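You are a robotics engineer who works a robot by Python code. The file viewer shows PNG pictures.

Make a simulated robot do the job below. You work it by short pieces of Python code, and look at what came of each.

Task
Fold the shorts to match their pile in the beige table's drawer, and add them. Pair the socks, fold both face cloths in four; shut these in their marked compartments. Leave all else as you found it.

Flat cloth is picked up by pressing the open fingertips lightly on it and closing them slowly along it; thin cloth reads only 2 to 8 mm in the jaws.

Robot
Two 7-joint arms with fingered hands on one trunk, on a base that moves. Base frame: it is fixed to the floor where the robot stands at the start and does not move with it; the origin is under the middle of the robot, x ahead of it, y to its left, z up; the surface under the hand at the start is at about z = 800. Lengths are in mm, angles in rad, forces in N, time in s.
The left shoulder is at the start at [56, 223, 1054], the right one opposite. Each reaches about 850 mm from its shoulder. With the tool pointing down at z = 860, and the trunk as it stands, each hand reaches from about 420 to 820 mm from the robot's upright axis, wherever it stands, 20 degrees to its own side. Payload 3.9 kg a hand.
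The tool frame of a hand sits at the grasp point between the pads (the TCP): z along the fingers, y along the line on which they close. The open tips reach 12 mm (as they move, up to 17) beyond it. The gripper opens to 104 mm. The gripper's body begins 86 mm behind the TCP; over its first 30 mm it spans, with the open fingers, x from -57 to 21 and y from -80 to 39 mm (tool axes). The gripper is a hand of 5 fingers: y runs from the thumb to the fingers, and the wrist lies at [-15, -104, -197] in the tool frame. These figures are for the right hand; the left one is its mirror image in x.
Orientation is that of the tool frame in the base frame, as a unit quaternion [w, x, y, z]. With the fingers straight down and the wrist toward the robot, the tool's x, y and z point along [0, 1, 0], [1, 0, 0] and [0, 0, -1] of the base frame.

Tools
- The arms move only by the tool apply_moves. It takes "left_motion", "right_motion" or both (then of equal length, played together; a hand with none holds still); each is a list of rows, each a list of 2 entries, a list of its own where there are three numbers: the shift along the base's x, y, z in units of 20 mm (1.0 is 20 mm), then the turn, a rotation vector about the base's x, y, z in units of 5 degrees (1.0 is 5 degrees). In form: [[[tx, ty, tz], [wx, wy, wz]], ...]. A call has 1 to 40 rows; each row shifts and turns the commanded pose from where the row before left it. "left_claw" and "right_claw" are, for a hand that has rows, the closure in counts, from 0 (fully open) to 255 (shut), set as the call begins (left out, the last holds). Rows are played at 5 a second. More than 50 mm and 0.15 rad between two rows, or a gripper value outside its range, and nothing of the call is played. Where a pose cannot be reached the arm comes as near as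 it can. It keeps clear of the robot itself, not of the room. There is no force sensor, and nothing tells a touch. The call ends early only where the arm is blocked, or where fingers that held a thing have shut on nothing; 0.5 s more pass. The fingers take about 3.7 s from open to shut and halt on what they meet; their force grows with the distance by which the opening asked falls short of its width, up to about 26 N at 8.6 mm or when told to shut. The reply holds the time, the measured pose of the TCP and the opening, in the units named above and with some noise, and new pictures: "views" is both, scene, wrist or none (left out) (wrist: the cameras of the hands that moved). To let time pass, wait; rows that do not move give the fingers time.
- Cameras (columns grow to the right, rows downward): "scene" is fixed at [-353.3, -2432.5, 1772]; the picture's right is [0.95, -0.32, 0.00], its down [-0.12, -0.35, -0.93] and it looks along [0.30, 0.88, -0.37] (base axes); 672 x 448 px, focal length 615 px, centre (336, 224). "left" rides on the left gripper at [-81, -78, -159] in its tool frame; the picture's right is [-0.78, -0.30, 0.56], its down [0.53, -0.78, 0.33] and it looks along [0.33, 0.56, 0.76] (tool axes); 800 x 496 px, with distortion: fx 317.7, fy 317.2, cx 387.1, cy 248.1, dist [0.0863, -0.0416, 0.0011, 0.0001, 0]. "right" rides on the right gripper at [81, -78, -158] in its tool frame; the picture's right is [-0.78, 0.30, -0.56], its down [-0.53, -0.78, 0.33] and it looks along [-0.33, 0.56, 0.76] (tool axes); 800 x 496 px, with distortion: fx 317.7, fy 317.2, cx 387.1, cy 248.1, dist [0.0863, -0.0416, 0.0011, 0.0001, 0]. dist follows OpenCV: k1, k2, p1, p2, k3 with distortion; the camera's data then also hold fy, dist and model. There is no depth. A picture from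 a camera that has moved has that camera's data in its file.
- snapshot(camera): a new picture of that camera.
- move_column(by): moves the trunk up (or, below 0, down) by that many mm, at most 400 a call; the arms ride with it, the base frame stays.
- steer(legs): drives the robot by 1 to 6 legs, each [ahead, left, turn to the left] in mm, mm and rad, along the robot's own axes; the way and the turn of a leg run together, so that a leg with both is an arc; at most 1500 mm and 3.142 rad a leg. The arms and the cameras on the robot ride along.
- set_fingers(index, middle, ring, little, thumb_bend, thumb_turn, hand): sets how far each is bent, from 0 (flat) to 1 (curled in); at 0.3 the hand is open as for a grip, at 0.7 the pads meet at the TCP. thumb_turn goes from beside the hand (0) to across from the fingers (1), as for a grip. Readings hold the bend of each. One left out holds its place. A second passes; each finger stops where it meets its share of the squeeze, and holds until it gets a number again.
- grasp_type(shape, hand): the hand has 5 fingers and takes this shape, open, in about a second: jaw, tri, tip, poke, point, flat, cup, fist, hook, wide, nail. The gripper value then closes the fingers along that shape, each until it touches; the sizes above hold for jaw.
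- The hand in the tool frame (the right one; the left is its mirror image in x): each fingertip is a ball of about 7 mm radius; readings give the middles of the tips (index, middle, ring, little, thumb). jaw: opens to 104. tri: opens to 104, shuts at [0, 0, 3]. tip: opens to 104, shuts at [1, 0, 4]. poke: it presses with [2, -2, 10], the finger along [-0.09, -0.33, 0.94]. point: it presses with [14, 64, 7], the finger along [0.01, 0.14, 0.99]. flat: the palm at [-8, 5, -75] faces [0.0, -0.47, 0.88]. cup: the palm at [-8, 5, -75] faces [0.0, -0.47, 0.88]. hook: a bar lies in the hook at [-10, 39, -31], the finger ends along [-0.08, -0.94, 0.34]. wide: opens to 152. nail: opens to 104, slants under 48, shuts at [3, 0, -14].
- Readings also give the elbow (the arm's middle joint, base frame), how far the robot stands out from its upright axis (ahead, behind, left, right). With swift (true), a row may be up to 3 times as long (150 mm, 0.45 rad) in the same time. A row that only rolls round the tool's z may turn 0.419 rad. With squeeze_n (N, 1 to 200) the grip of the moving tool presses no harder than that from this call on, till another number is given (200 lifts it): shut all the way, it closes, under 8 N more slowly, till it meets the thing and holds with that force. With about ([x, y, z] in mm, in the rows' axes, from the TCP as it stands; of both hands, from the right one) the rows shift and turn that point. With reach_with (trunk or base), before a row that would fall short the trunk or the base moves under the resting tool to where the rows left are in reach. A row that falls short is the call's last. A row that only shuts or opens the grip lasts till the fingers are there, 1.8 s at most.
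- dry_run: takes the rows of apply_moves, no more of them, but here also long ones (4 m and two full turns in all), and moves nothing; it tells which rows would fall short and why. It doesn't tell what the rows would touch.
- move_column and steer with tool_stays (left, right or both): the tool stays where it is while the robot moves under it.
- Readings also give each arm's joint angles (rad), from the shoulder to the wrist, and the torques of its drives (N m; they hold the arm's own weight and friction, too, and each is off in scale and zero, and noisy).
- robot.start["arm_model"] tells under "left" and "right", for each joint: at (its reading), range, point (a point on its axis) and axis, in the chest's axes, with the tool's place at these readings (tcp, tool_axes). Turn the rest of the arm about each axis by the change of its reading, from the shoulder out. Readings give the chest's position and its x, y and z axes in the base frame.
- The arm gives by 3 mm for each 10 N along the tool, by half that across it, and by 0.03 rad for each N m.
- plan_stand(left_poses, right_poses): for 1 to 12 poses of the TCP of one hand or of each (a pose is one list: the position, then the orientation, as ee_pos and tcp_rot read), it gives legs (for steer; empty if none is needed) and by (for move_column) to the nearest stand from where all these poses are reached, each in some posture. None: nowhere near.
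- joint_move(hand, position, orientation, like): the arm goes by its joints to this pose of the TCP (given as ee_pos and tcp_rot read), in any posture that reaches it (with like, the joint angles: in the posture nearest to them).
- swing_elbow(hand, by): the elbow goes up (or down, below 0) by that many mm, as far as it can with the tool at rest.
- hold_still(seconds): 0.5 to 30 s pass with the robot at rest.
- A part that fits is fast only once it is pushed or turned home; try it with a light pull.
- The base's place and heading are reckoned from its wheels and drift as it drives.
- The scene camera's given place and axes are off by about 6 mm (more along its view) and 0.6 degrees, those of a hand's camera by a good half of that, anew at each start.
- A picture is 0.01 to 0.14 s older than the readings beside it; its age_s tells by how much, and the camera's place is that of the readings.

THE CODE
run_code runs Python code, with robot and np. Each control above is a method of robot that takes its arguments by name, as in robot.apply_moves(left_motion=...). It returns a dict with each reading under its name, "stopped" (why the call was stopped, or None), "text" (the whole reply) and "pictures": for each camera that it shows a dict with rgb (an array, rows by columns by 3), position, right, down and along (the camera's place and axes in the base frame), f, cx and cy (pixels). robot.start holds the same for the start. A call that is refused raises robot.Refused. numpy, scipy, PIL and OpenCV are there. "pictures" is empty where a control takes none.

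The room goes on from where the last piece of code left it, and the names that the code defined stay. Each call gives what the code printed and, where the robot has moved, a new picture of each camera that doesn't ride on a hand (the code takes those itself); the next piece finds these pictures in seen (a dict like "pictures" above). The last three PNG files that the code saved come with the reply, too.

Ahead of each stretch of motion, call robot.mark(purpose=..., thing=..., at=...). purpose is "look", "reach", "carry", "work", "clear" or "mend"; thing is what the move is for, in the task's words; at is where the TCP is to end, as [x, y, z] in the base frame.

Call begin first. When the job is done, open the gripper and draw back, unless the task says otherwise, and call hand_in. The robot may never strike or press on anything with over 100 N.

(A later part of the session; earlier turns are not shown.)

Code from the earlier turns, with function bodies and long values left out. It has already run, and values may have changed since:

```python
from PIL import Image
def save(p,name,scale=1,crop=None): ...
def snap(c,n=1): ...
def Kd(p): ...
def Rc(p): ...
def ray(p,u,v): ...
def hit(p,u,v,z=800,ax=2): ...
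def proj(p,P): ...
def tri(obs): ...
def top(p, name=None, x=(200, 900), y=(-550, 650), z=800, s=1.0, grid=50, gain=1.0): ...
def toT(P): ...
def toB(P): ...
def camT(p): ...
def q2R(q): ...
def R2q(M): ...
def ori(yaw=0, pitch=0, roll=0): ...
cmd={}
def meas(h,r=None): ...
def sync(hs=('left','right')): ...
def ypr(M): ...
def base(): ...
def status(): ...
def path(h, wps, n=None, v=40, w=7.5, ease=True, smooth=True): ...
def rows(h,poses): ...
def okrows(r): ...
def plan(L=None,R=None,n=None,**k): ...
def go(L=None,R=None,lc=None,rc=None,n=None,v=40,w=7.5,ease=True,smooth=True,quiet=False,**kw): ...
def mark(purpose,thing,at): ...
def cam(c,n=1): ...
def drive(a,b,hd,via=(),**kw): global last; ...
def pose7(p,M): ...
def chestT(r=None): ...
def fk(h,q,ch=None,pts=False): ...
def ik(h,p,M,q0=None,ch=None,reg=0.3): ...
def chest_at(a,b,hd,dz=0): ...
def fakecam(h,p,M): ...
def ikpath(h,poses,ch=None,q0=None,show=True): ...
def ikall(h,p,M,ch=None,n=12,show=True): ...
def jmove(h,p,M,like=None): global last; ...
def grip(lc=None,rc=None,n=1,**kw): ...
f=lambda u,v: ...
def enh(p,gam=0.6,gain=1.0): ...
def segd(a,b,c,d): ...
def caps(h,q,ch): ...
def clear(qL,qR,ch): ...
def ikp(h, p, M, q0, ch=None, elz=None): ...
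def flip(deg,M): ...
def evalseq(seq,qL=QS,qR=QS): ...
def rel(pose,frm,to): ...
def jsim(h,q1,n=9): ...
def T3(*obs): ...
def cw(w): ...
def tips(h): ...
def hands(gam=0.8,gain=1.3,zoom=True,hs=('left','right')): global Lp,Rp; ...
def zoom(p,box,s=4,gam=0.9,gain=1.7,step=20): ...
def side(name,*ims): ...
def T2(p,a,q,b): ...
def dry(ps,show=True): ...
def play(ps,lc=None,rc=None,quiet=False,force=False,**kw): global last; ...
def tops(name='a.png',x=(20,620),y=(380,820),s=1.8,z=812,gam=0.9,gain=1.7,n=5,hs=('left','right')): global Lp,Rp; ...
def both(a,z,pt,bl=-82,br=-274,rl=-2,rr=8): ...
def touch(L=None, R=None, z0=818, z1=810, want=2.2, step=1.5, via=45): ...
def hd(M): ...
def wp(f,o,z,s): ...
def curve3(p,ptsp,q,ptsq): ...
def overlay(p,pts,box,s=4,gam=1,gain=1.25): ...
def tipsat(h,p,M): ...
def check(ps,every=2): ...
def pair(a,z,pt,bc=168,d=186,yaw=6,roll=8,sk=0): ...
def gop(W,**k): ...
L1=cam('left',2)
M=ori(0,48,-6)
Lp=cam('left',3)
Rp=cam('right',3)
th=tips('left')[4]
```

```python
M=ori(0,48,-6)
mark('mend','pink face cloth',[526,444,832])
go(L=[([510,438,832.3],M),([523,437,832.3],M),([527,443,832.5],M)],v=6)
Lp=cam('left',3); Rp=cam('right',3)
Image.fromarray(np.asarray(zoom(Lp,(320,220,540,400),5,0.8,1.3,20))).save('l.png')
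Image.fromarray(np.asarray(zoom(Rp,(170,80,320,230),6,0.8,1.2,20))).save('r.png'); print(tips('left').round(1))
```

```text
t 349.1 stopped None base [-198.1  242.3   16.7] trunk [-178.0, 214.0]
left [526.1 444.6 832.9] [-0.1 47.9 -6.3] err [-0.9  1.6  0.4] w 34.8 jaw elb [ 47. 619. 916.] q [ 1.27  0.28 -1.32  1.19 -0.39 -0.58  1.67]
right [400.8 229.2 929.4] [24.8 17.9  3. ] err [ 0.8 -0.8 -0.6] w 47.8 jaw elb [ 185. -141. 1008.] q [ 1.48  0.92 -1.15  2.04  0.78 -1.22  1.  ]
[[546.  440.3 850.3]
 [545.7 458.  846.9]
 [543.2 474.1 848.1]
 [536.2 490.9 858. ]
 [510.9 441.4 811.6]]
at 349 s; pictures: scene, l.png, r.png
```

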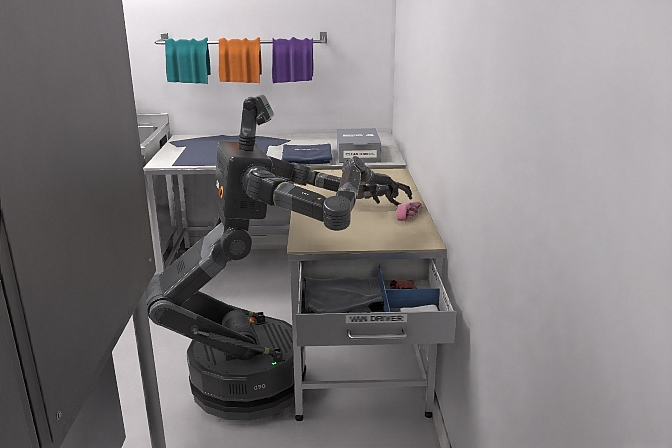

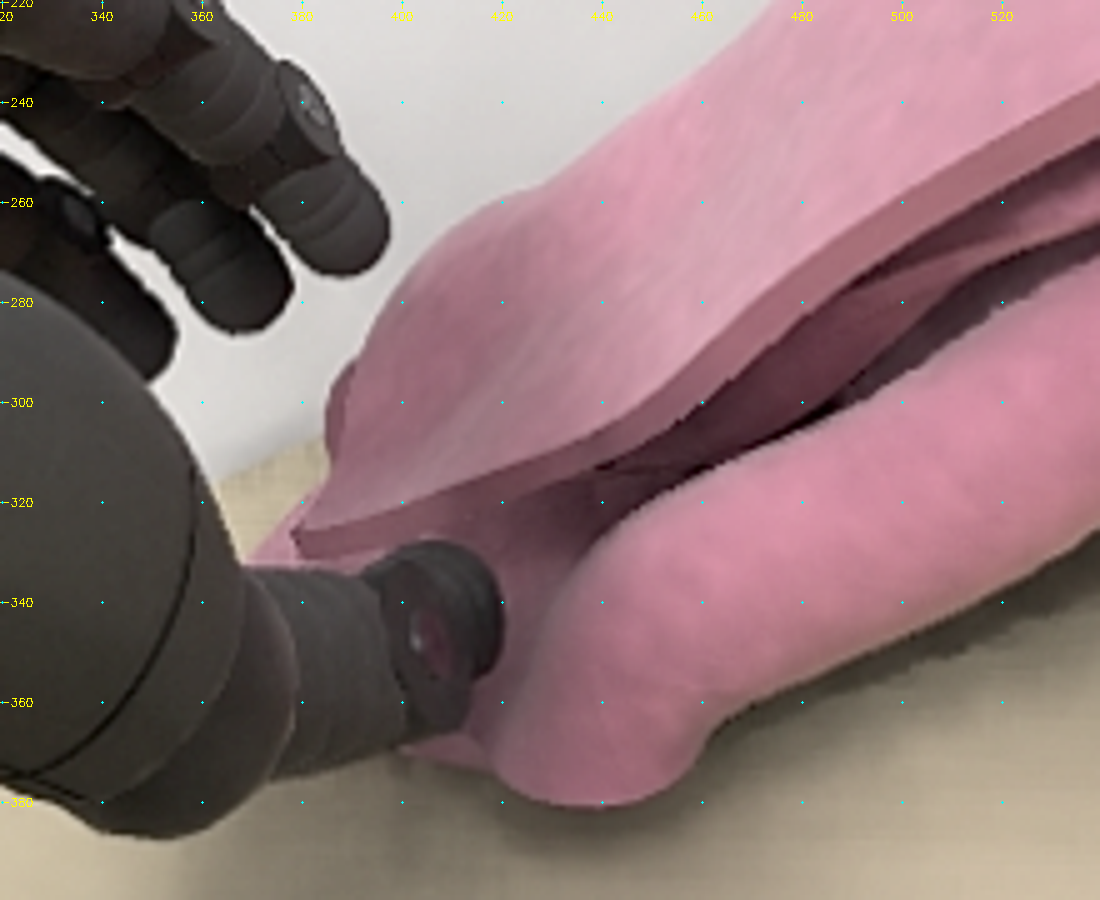

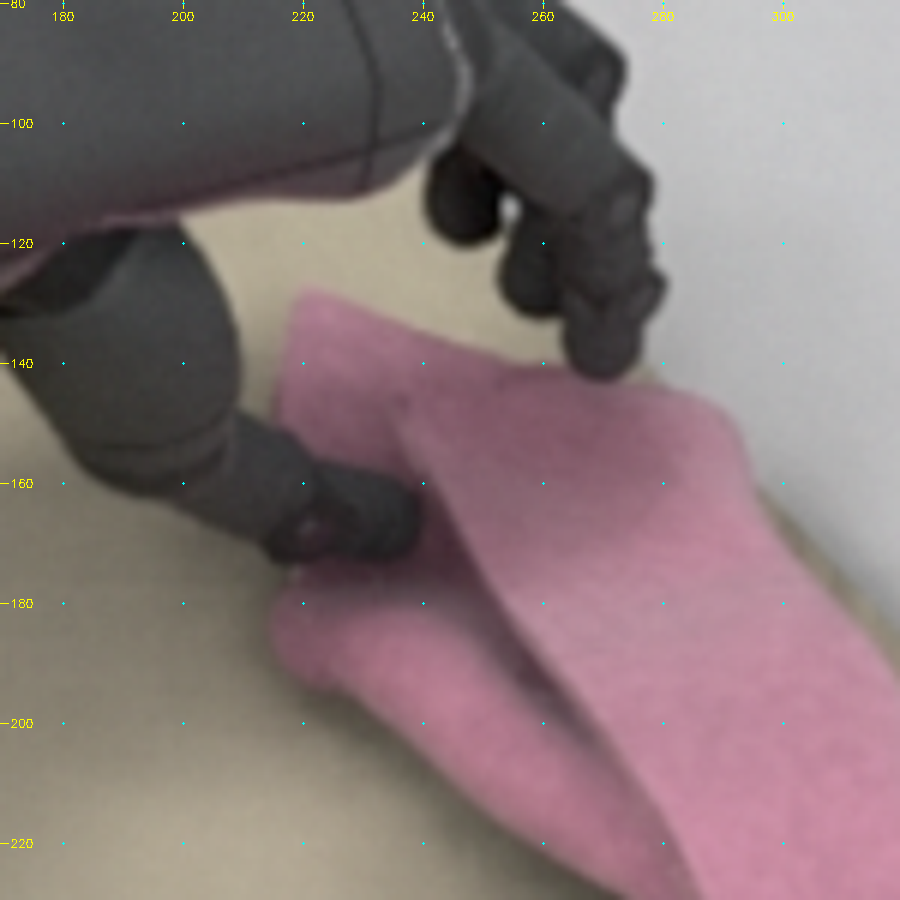

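```python
M=ori(0,46,-6)
mark('mend','pink face cloth',[545,440,834])
go(L=[([527,443,834.2],M)],n=2,quiet=True); print(tips('left')[4].round(1),(meas('left')[0]-cmd['left'][0]).round(1))
go(L=[([544,438,834],M)],v=5)
Lp=cam('left',3); Rp=cam('right',3)
Image.fromarray(np.asarray(zoom(Lp,(320,220,540,400),5,0.8,1.3,20))).save('l.png')
Image.fromarray(np.asarray(zoom(Rp,(190,80,340,230),6,0.8,1.2,20))).save('r.png'); print(tips('left').round(1))
```

```text
[510.8 444.4 812.7] [-0.   2.3 -0.2]
t 351.5 stopped None base [-198.1  242.3   16.7] trunk [-178.0, 214.0]
left [543.9 440.3 834.2] [ 0.2 46.1 -6.2] err [-0.1  2.3  0.2] w 35.6 jaw elb [ 60. 603. 927.] q [ 1.31  0.22 -1.34  1.09 -0.31 -0.54  1.62]
right [400.8 229.1 929.5] [24.8 17.9  3. ] err [ 0.8 -0.9 -0.5] w 47.8 jaw elb [ 185. -141. 1008.] q [ 1.48  0.92 -1.15  2.04  0.78 -1.22  1.  ]
[[564.2 436.  851. ]
 [563.8 453.7 847.6]
 [561.3 469.8 848.9]
 [554.5 486.6 859. ]
 [527.4 438.4 814.4]]
at 351 s; pictures: scene, l.png, r.png
```

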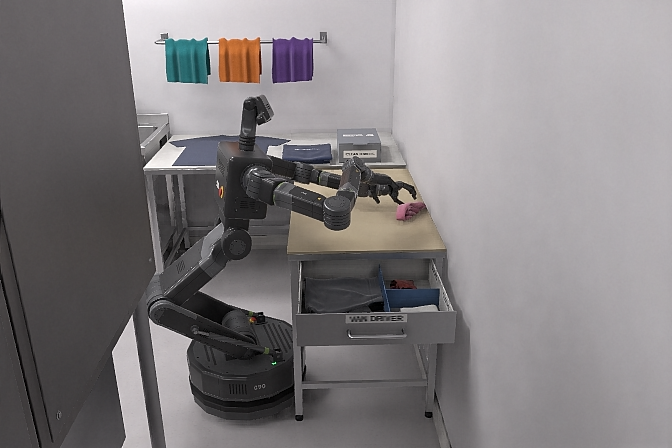

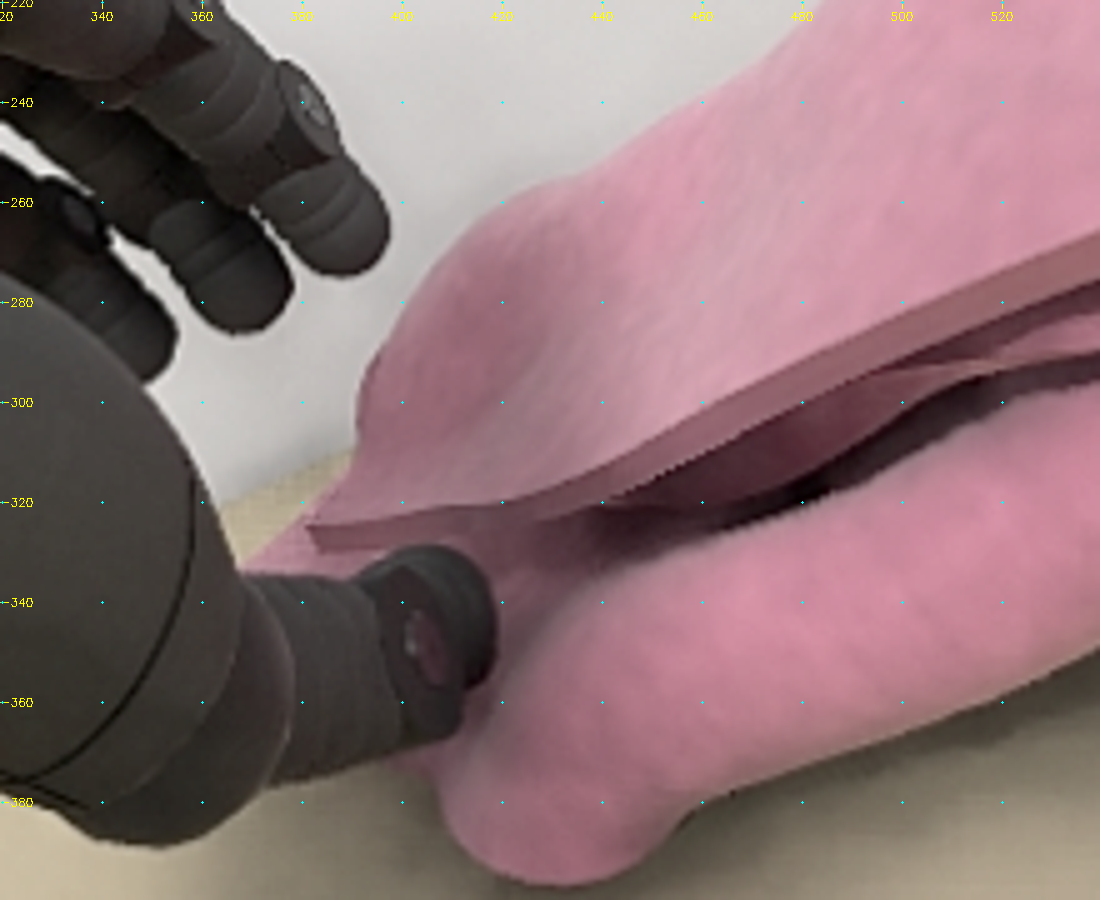

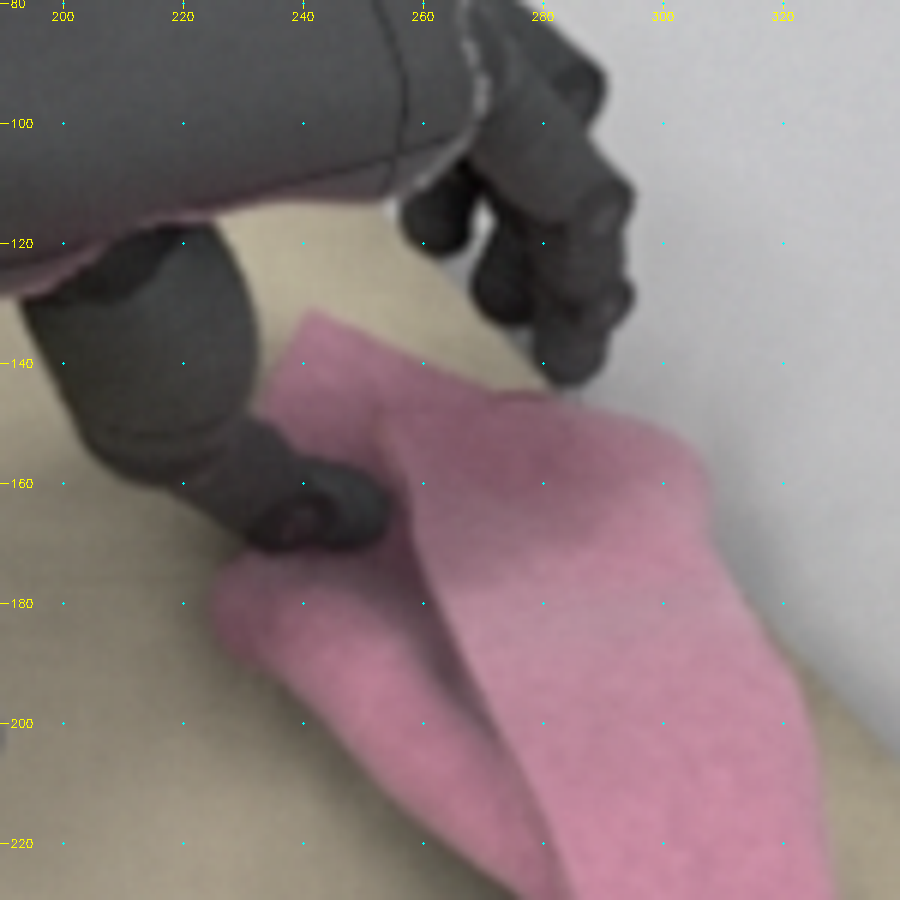

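```python
th=tips('left')[4]
t0=T2(Lp,(405,342),Rp,(247.5,164.5)); print(th,t0)
print('C1',T2(Lp,(382,326.5),Rp,(253,148))[0]-t0[0])
print((curve3(Lp,[(395,325),(405,324.5),(420,322),(440,315.5),(460,305),(490,290)],Rp,[(253,148),(256,156),(258,165),(259,173),(262,182),(268,196),(275,208),(282,222)])-t0[0]).round(1))
print('wall',hit(Lp,375,314,800).round(),hit(Rp,265,128,800).round())
S=cam('scene',4); save(S,'s.png',8,(360,170,450,240))
save(enh(Lp,0.8,1.3),'l.png',1.6); save(enh(Rp,0.8,1.3),'r.png',1.6)
```

```text
[527.41072959 438.41608058 814.44370741] (array([511.5, 429.3, 826.6]), np.float64(0.5))
C1 [21.6 17.7  3.3]
[[ 17.    8.    2.9]
 [ 12.5   0.7   2.9]
 [  3.2 -10.8   5.2]
 [ -9.8 -25.4  10.4]
 [-20.5 -38.   16.2]
 [-31.4 -52.   22.2]]
wall [637. 500. 800.] [618. 505. 800.]
at 351 s; pictures: s.png, l.png, r.png
```

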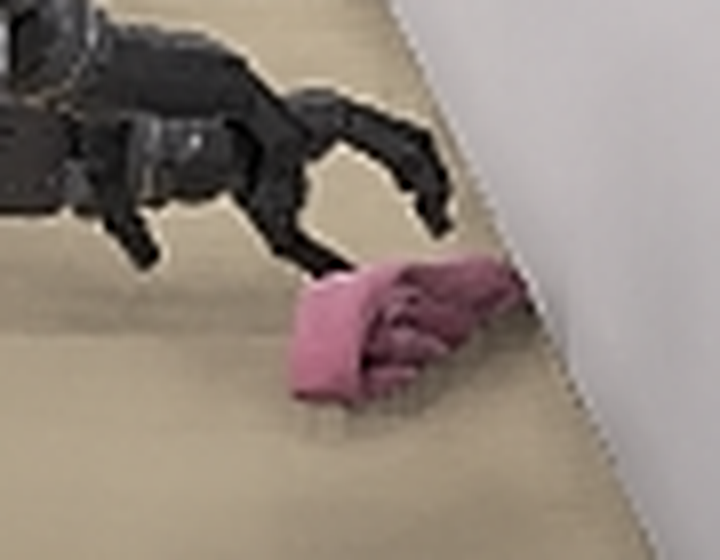

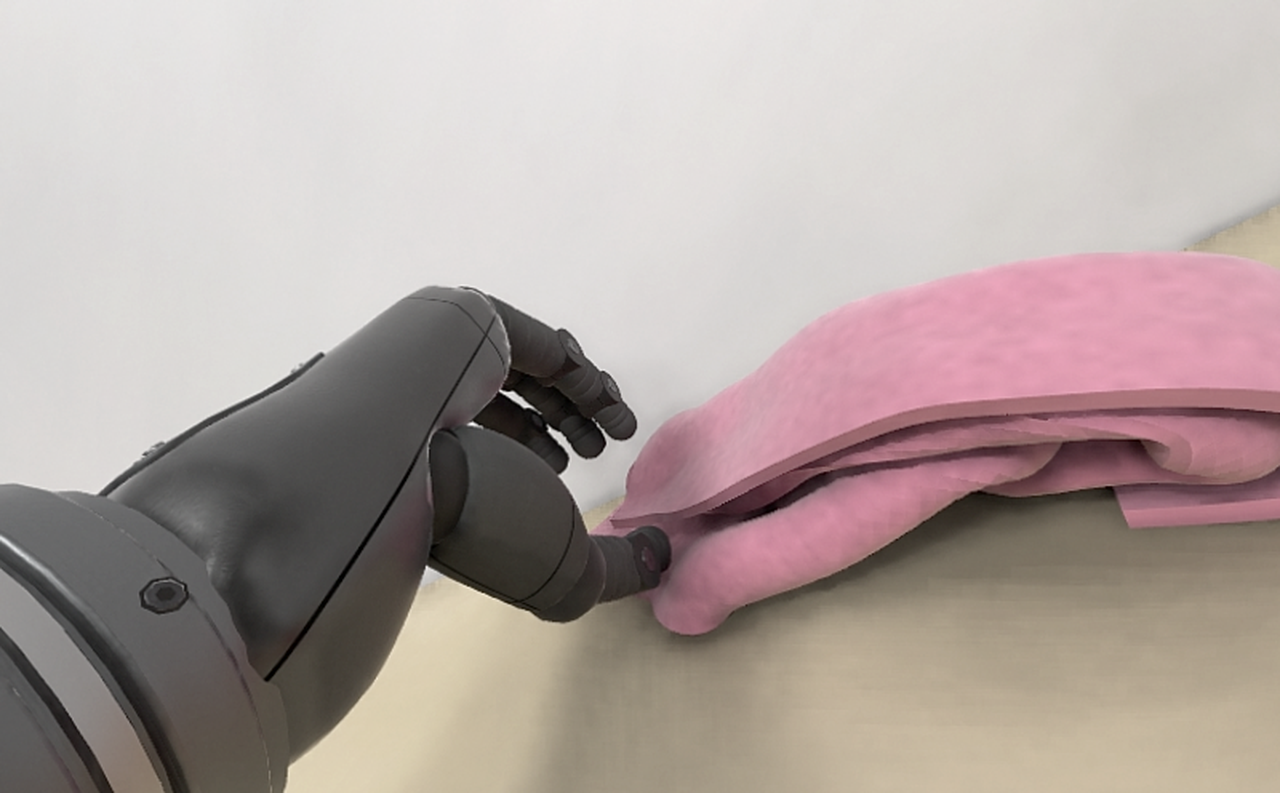

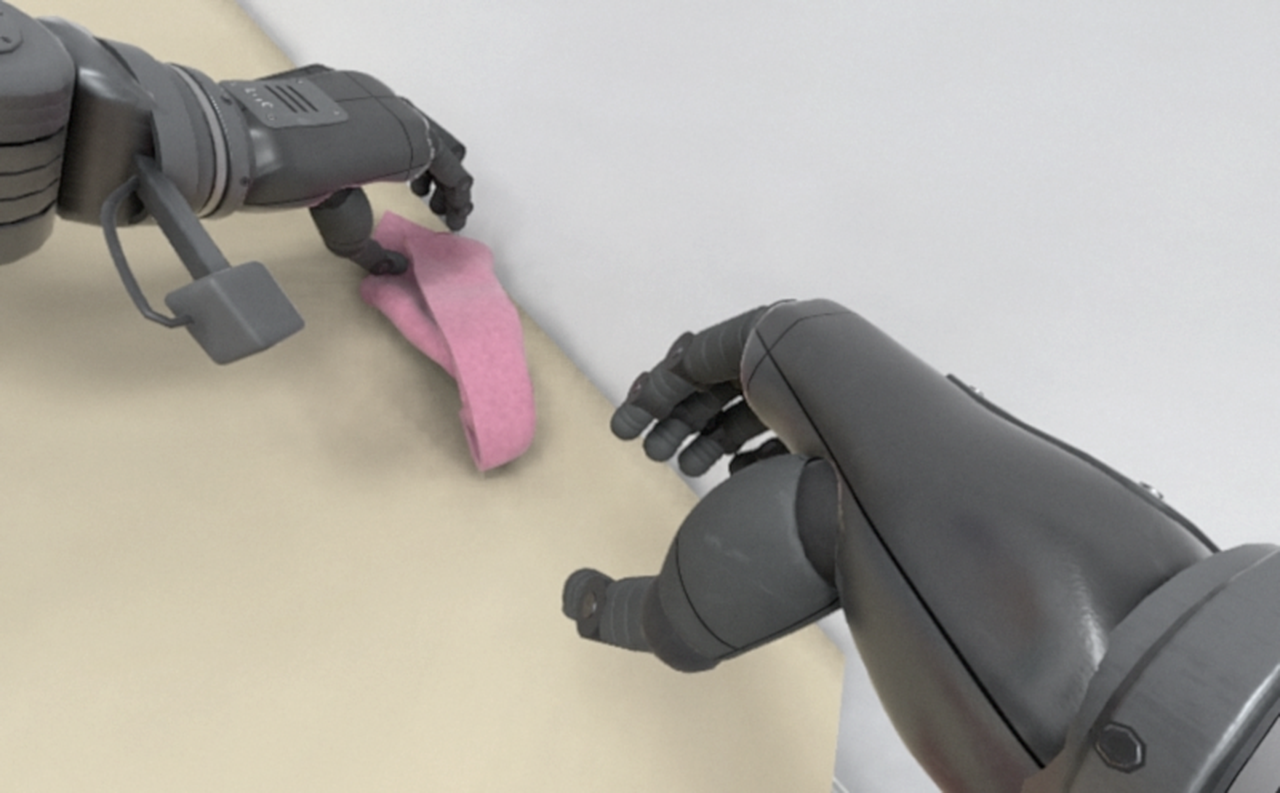

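```python
off=np.array([247.5,164.5])-proj(Rp,th[None])[0]
C2=hit(Rp,241-off[0],131-off[1],806); e2=hit(Rp,234-off[0],146-off[1],808); e3=hit(Rp,270-off[0],145-off[1],808); print(off,C2,e2,e3)
mark('mend','pink face cloth',[530,500,852])
go(L=[([530,446,848],ori(-8,40,-6)),([522,478,860],ori(-25,28,-6)),([532,500,852],ori(-38,20,-4))],lc=cw(44),v=18)
Lp=cam('left',3); Rp=cam('right',3); PK6=Lp
Image.fromarray(np.asarray(zoom(Lp,(300,180,620,440),3.5,0.8,1.3,20))).save('l.png')
side('a.png',top(enh(Lp,0.8,1.3),None,x=(460,640),y=(380,560),z=806,s=4),top(enh(Rp,0.8,1.3),None,x=(460,640),y=(380,560),z=806,s=4)); print(tips('left').round(1))
```

```text
[-2.12468652  0.25889208] [570.96081073 496.69148221 806.        ] [539.61816179 472.56723391 808.        ] [592.422756   467.48709708 808.        ]
['left hand would fall short: row 8 (row 8: the arm is stretched; short by 5.0 mm and 0.035 rad; the last pose is in reach with the trunk moved by -150.0 mm; with reach_with the robot looks for a place from which the rows are in reach)']
Traceback (most recent call last):
  File "code115", line 4, in <module>
    go(L=[([530,446,848],ori(-8,40,-6)),([522,478,860],ori(-25,28,-6)),([532,500,852],ori(-38,20,-4))],lc=cw(44),v=18)
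    ~~^^^^^^^^^^^^^^^^^^^^^^^^^^^^^^^^^^^^^^^^^^^^^^^^^^^^^^^^^^^^^^^^^^^^^^^^^^^^^^^^^^^^^^^^^^^^^^^^^^^^^^^^^^^^^^^^
  File "code5", line 76, in go
    return play(plan(L,R,n=n,v=v,w=w,ease=ease,smooth=smooth),lc,rc,quiet,**kw)
  File "code49", line 10, in play
    if not force and not dry(ps): raise RuntimeError('out of reach, nothing played')
                                  ^^^^^^^^^^^^^^^^^^^^^^^^^^^^^^^^^^^^^^^^^^^^^^^^^^
RuntimeError: out of reach, nothing played
at 351 s; pictures: scene
```

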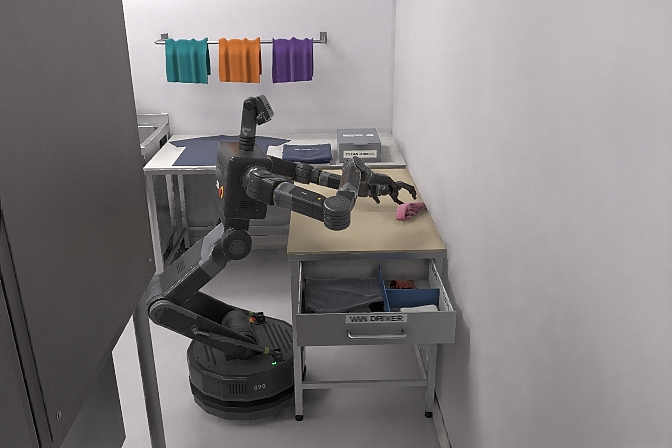

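```python
M=ori(0,44,-6)
mark('mend','pink face cloth',[440,440,830])
go(L=[([541,438,830.3],M)],n=2,quiet=True); print(tips('left')[4].round(1),(meas('left')[0]-cmd['left'][0]).round(1))
go(L=[([445,442,829],ori(0,42,-6))],v=14)
Lp=cam('left',3); Rp=cam('right',3); PK6=Lp; PK7=Rp
save(enh(Lp,0.8,1.3),'l.png',1.6); save(enh(Rp,0.8,1.3),'r.png',1.6); print(tips('left').round(1))
```

```text
[525.4 437.8 811.6] [-0.6  1.6  0.1]
t 354.5 stopped None base [-198.1  242.3   16.7] trunk [-178.0, 214.0]
left [444.5 444.  830.6] [-0.1 42.  -6.3] err [-0.5  2.   1.6] w 36.4 jaw elb [ 11. 674. 928.] q [ 1.29  0.48 -1.41  1.6  -0.17 -0.79  1.56]
right [400.6 229.4 929.5] [24.8 17.9  2.8] err [ 0.6 -0.6 -0.5] w 47.8 jaw elb [ 185. -141. 1008.] q [ 1.48  0.92 -1.15  2.04  0.78 -1.22  1.  ]
[[465.9 439.5 845.9]
 [465.5 457.2 842.5]
 [463.3 473.3 844. ]
 [457.5 490.2 854.5]
 [427.3 441.6 811.5]]
at 355 s; pictures: scene, l.png, r.png
```

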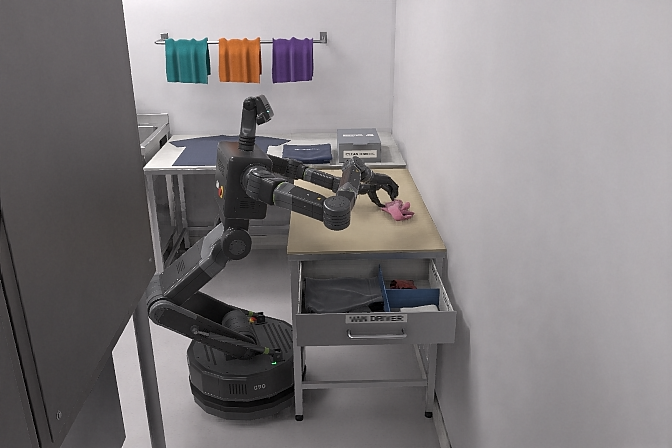

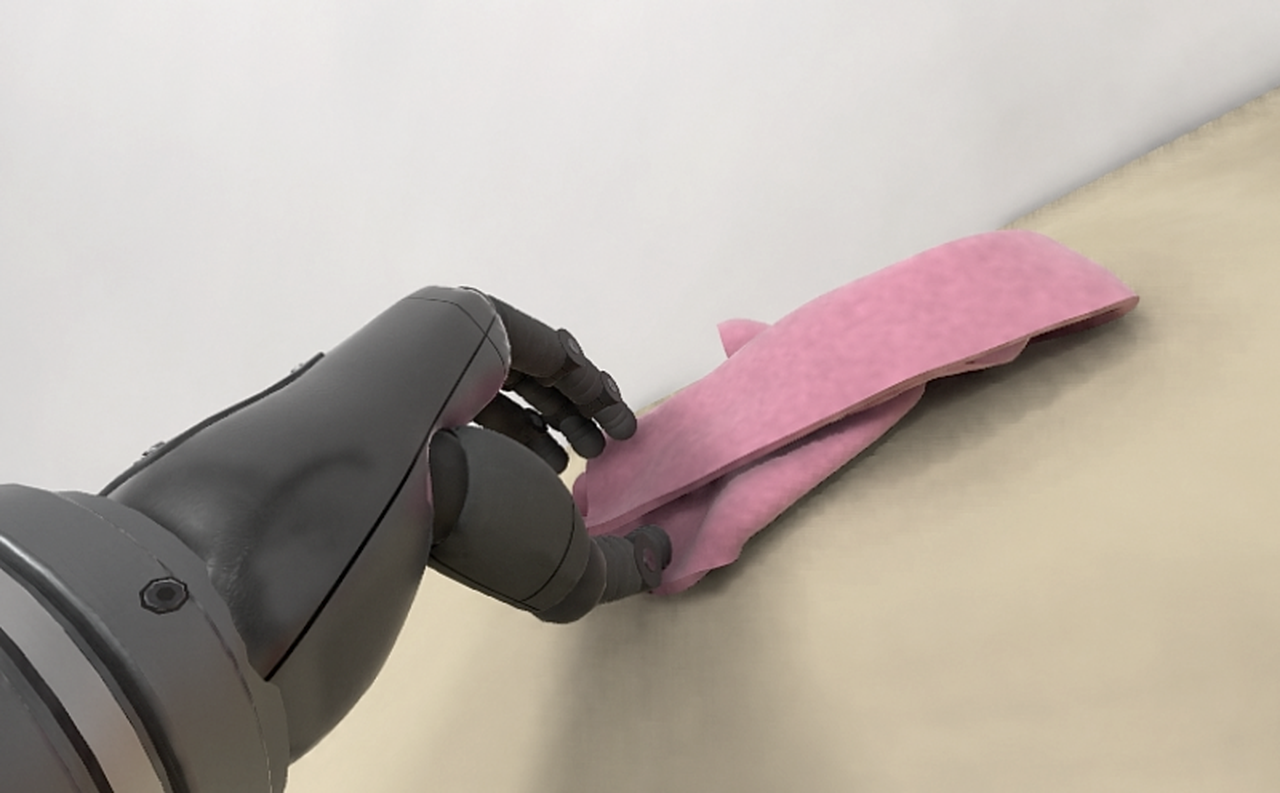

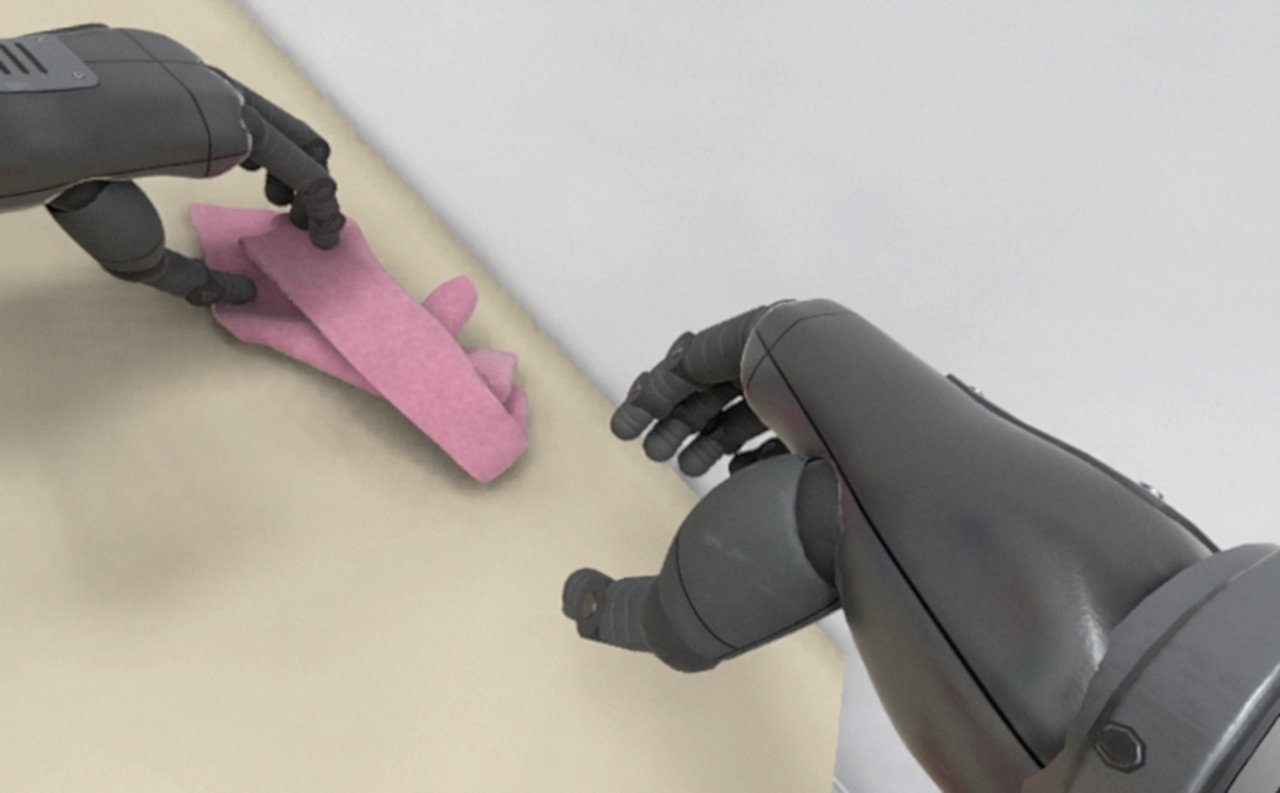

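```python
th=tips('left')[4]
off=np.array([238,290])/1.6-proj(Rp,th[None])[0]
C2=hit(Rp,191/1.6-off[0],204/1.6-off[1],805); e2=hit(Rp,204/1.6-off[0],250/1.6-off[1],806); e3=hit(Rp,285/1.6-off[0],212/1.6-off[1],806); print(off,C2,e2,e3)
mark('reach','pink face cloth',[425,500,850])
go(L=[([440,450,850],ori(-4,36,-6)),([425,500,850],ori(-22,10,-3))],lc=cw(40),v=18)
Lp=cam('left',3); Rp=cam('right',3); PK8=Lp
Image.fromarray(np.asarray(zoom(Lp,(300,150,700,440),3,0.8,1.3,20))).save('l.png')
side('a.png',top(enh(Lp,0.8,1.3),None,x=(370,550),y=(390,570),z=805,s=4),top(enh(Rp,0.8,1.3),None,x=(370,550),y=(390,570),z=805,s=4)); print(tips('left').round(1))
```

```text
[-6.16802228  0.88379916] [448.36924161 512.91229563 805.        ] [432.88499132 476.75371526 806.        ] [497.31557396 501.2022926  806.        ]
t 357.0 stopped None base [-198.1  242.3   16.7] trunk [-178.0, 214.0]
left [424.7 502.3 850.2] [-22.   10.1  -3.3] err [-0.3  2.3  0.2] w 40.6 jaw elb [  28.  691. 1081.] q [ 1.84  0.52 -1.85  1.3   1.69 -0.56  0.12]
right [400.6 229.7 929.6] [24.8 17.9  2.8] err [ 0.6 -0.3 -0.4] w 47.8 jaw elb [ 184. -141. 1009.] q [ 1.48  0.92 -1.15  2.04  0.78 -1.22  1.  ]
[[448.6 486.6 851.9]
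 [453.8 502.3 850. ]
 [460.9 518.2 854. ]
 [466.7 532.9 865.5]
 [399.4 511.4 842.6]]
at 357 s; pictures: scene, l.png, a.png
```

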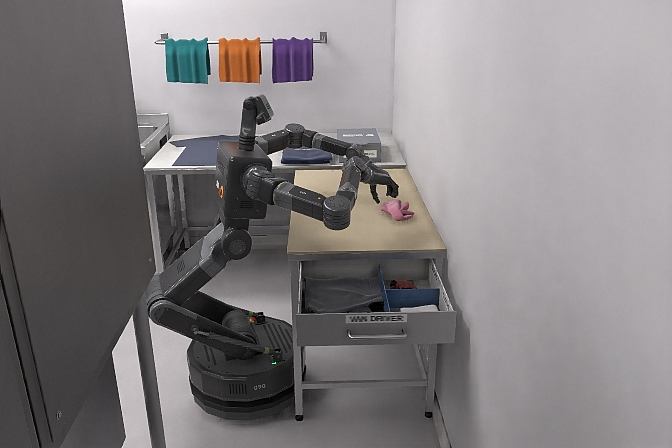

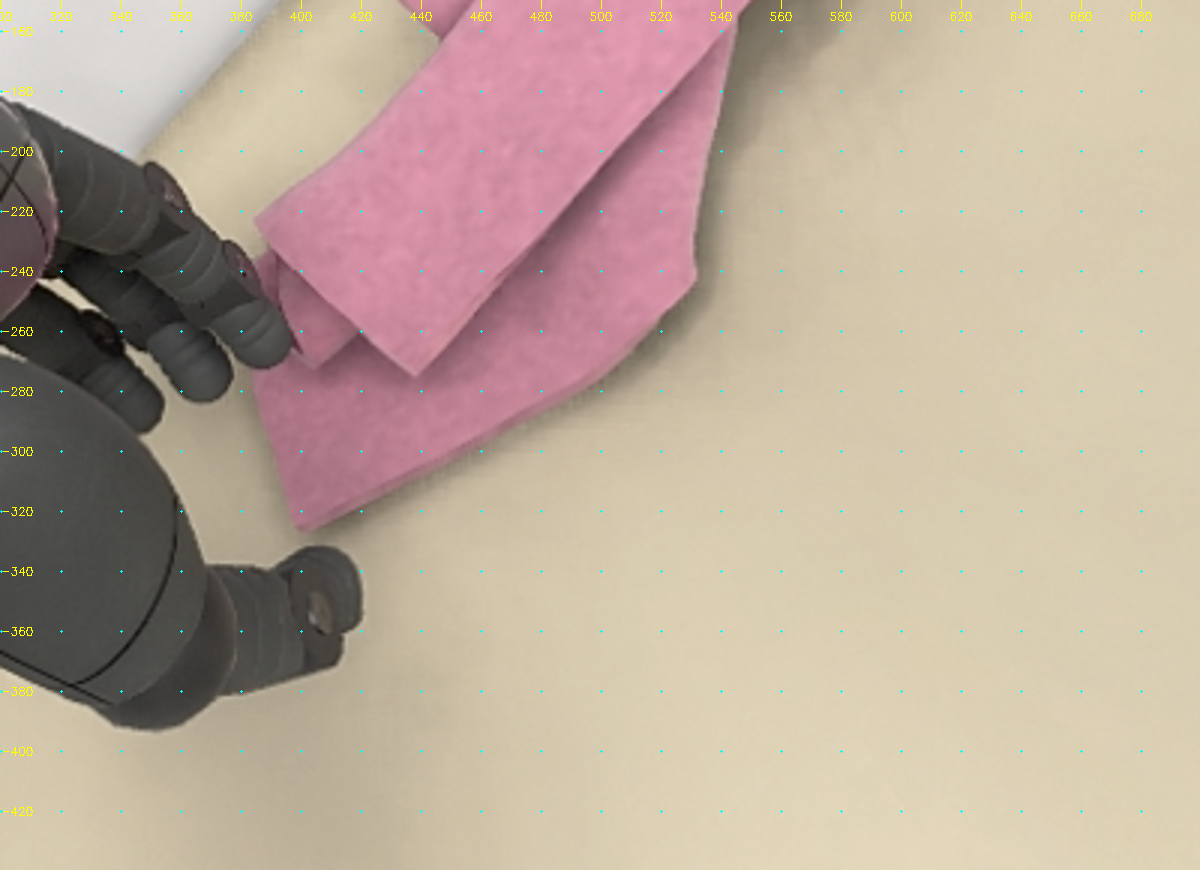

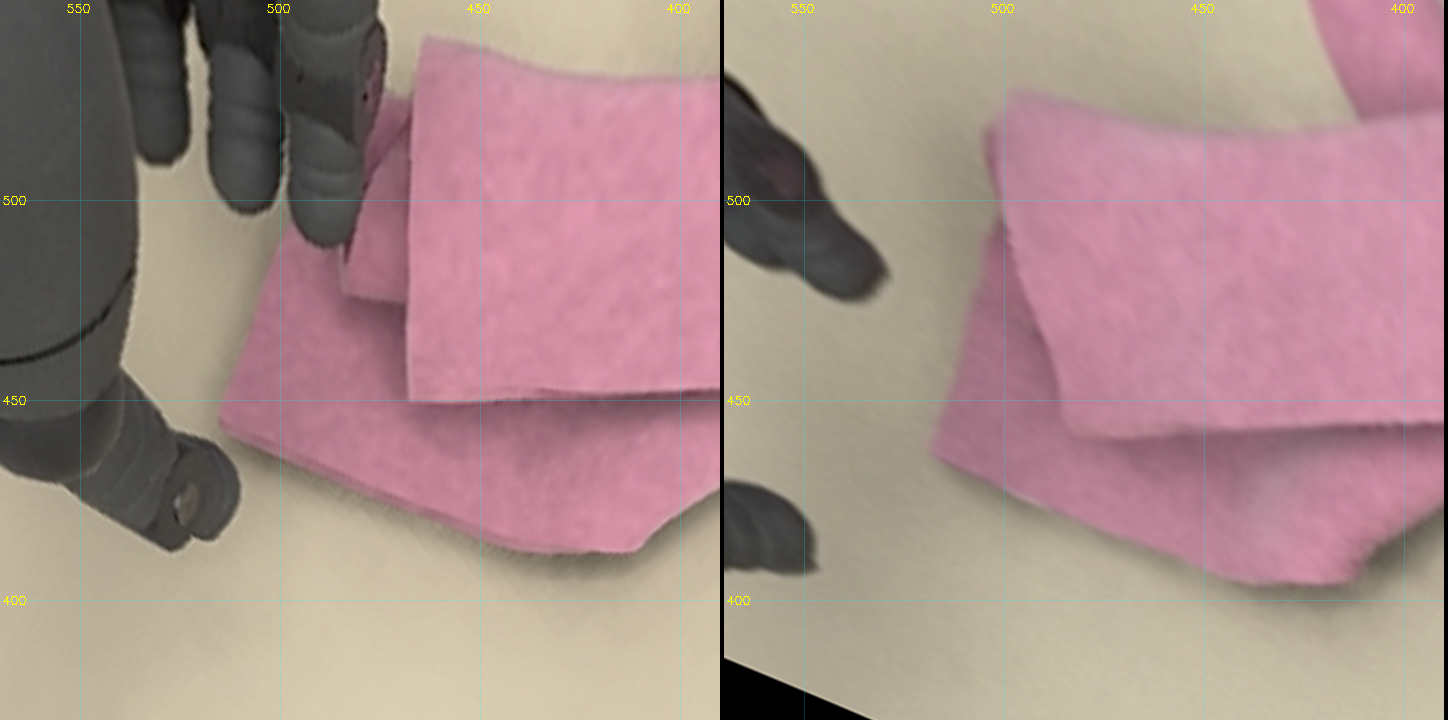

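```python
M=ori(-15,7,-1)
mark('reach','pink face cloth',[446,499.5,812])
go(L=[([445,499.5,826],M),([446,499.5,816],M)],lc=cw(24),v=12,quiet=True)
touch(L=((446,499.5),M),z0=816,z1=809.5,via=0)
L1=cam('left',2); print(tips('left').round(1))
mark('work','pink face cloth',[446,499.5,812])
grip(lc=255,n=5)
Lp=cam('left',3); Rp=cam('right',3)
side('l.png',np.asarray(zoom(L1,(320,200,560,400),3.4,0.8,1.3,40)),np.asarray(zoom(Lp,(320,200,560,400),3.4,0.8,1.3,40)))
Image.fromarray(np.asarray(zoom(Rp,(80,80,260,230),5,0.8,1.2,40))).save('r.png'); print(tips('left').round(1))
```

```text
{'left': (811.5, np.float64(-0.0), np.float64(3.5))}
[[462.1 489.3 812.6]
 [466.8 506.3 813.8]
 [470.8 522.4 816.9]
 [476.  537.5 828.8]
 [426.4 505.4 809.8]]
t 362.1 stopped None base [-198.1  242.3   16.7] trunk [-178.0, 214.0]
left [445.9 501.5 813.7] [-15.2   7.4  -1.3] err [-0.1  2.   2.2] w 0.0 jaw elb [  52.  664. 1073.] q [ 1.82  0.41 -1.92  1.19  1.54 -0.55  0.34]
right [400.6 229.6 929.7] [24.8 17.9  2.8] err [ 0.6 -0.4 -0.3] w 47.8 jaw elb [ 185. -141. 1009.] q [ 1.48  0.92 -1.15  2.04  0.78 -1.22  1.  ]
[[448.5 492.5 809.5]
 [451.5 511.7 810.3]
 [453.4 528.7 813. ]
 [456.  543.3 825.4]
 [450.  502.1 812.1]]
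at 362 s; pictures: scene, l.png, r.png
```

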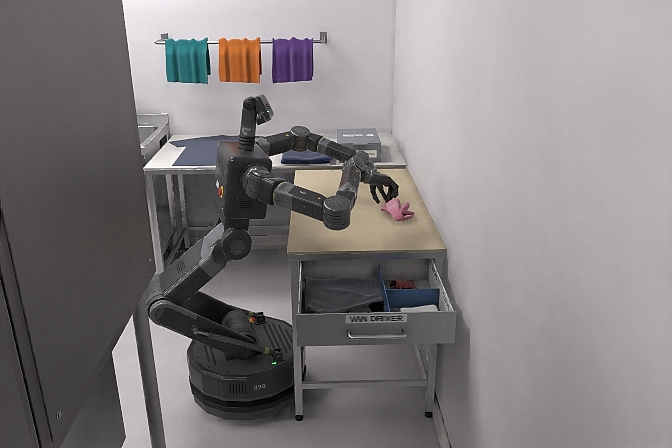

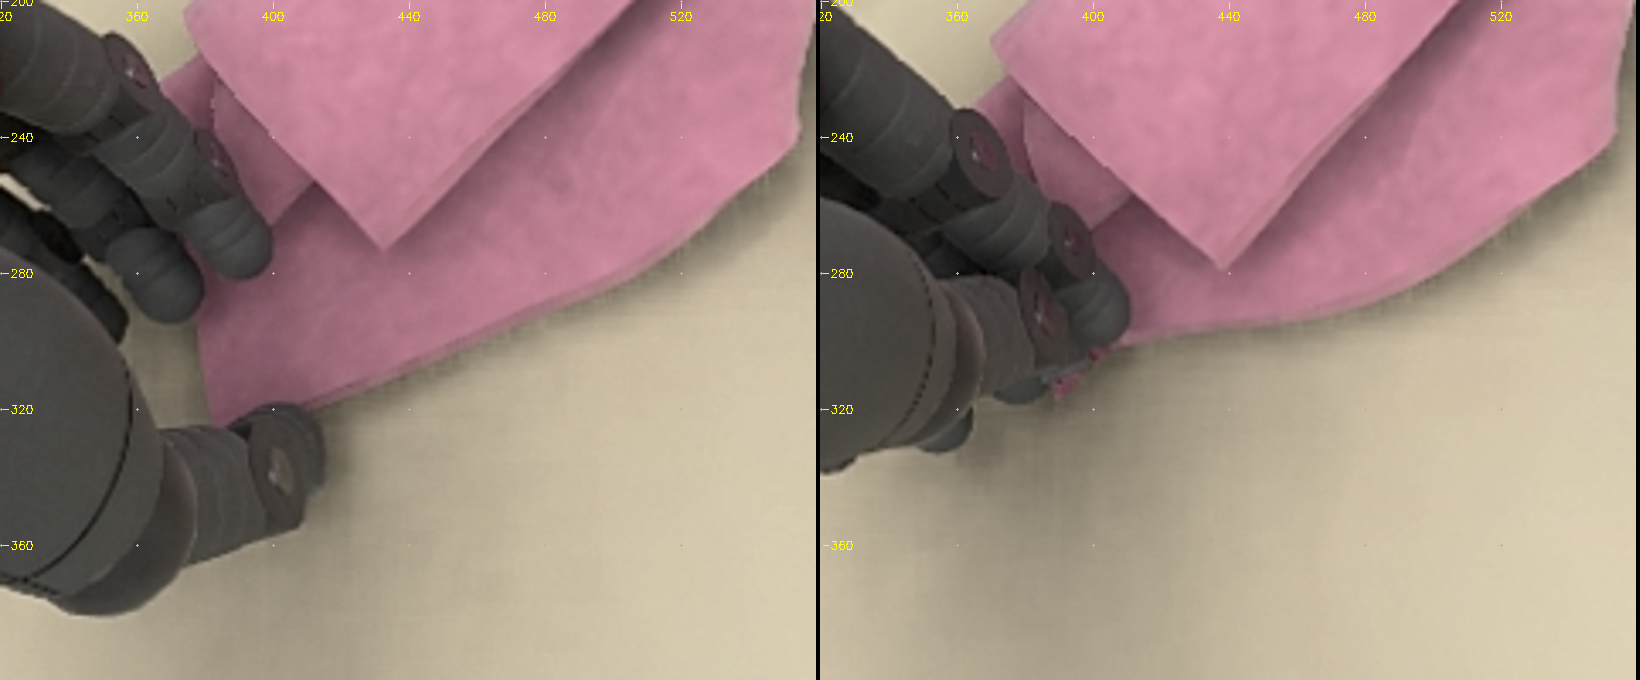

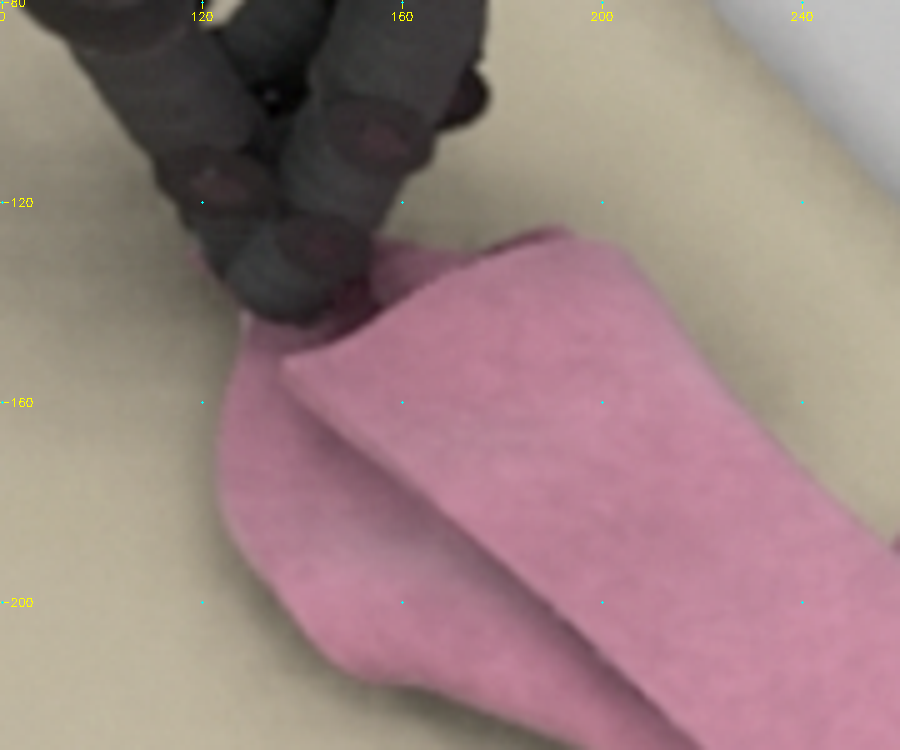

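```python
Lp=cam('left',4); Rp=cam('right',4)
Image.fromarray(np.asarray(zoom(Lp,(340,0,640,260),4,0.8,1.3,20))).save('l.png')
Image.fromarray(np.asarray(zoom(Rp,(110,110,350,320),4.6,0.8,1.2,20))).save('r.png')
S=cam('scene',6); save(enh(S,0.9,1.1),'s.png',14,(370,185,425,230))
```

```text
at 362 s; pictures: l.png, r.png, s.png
```

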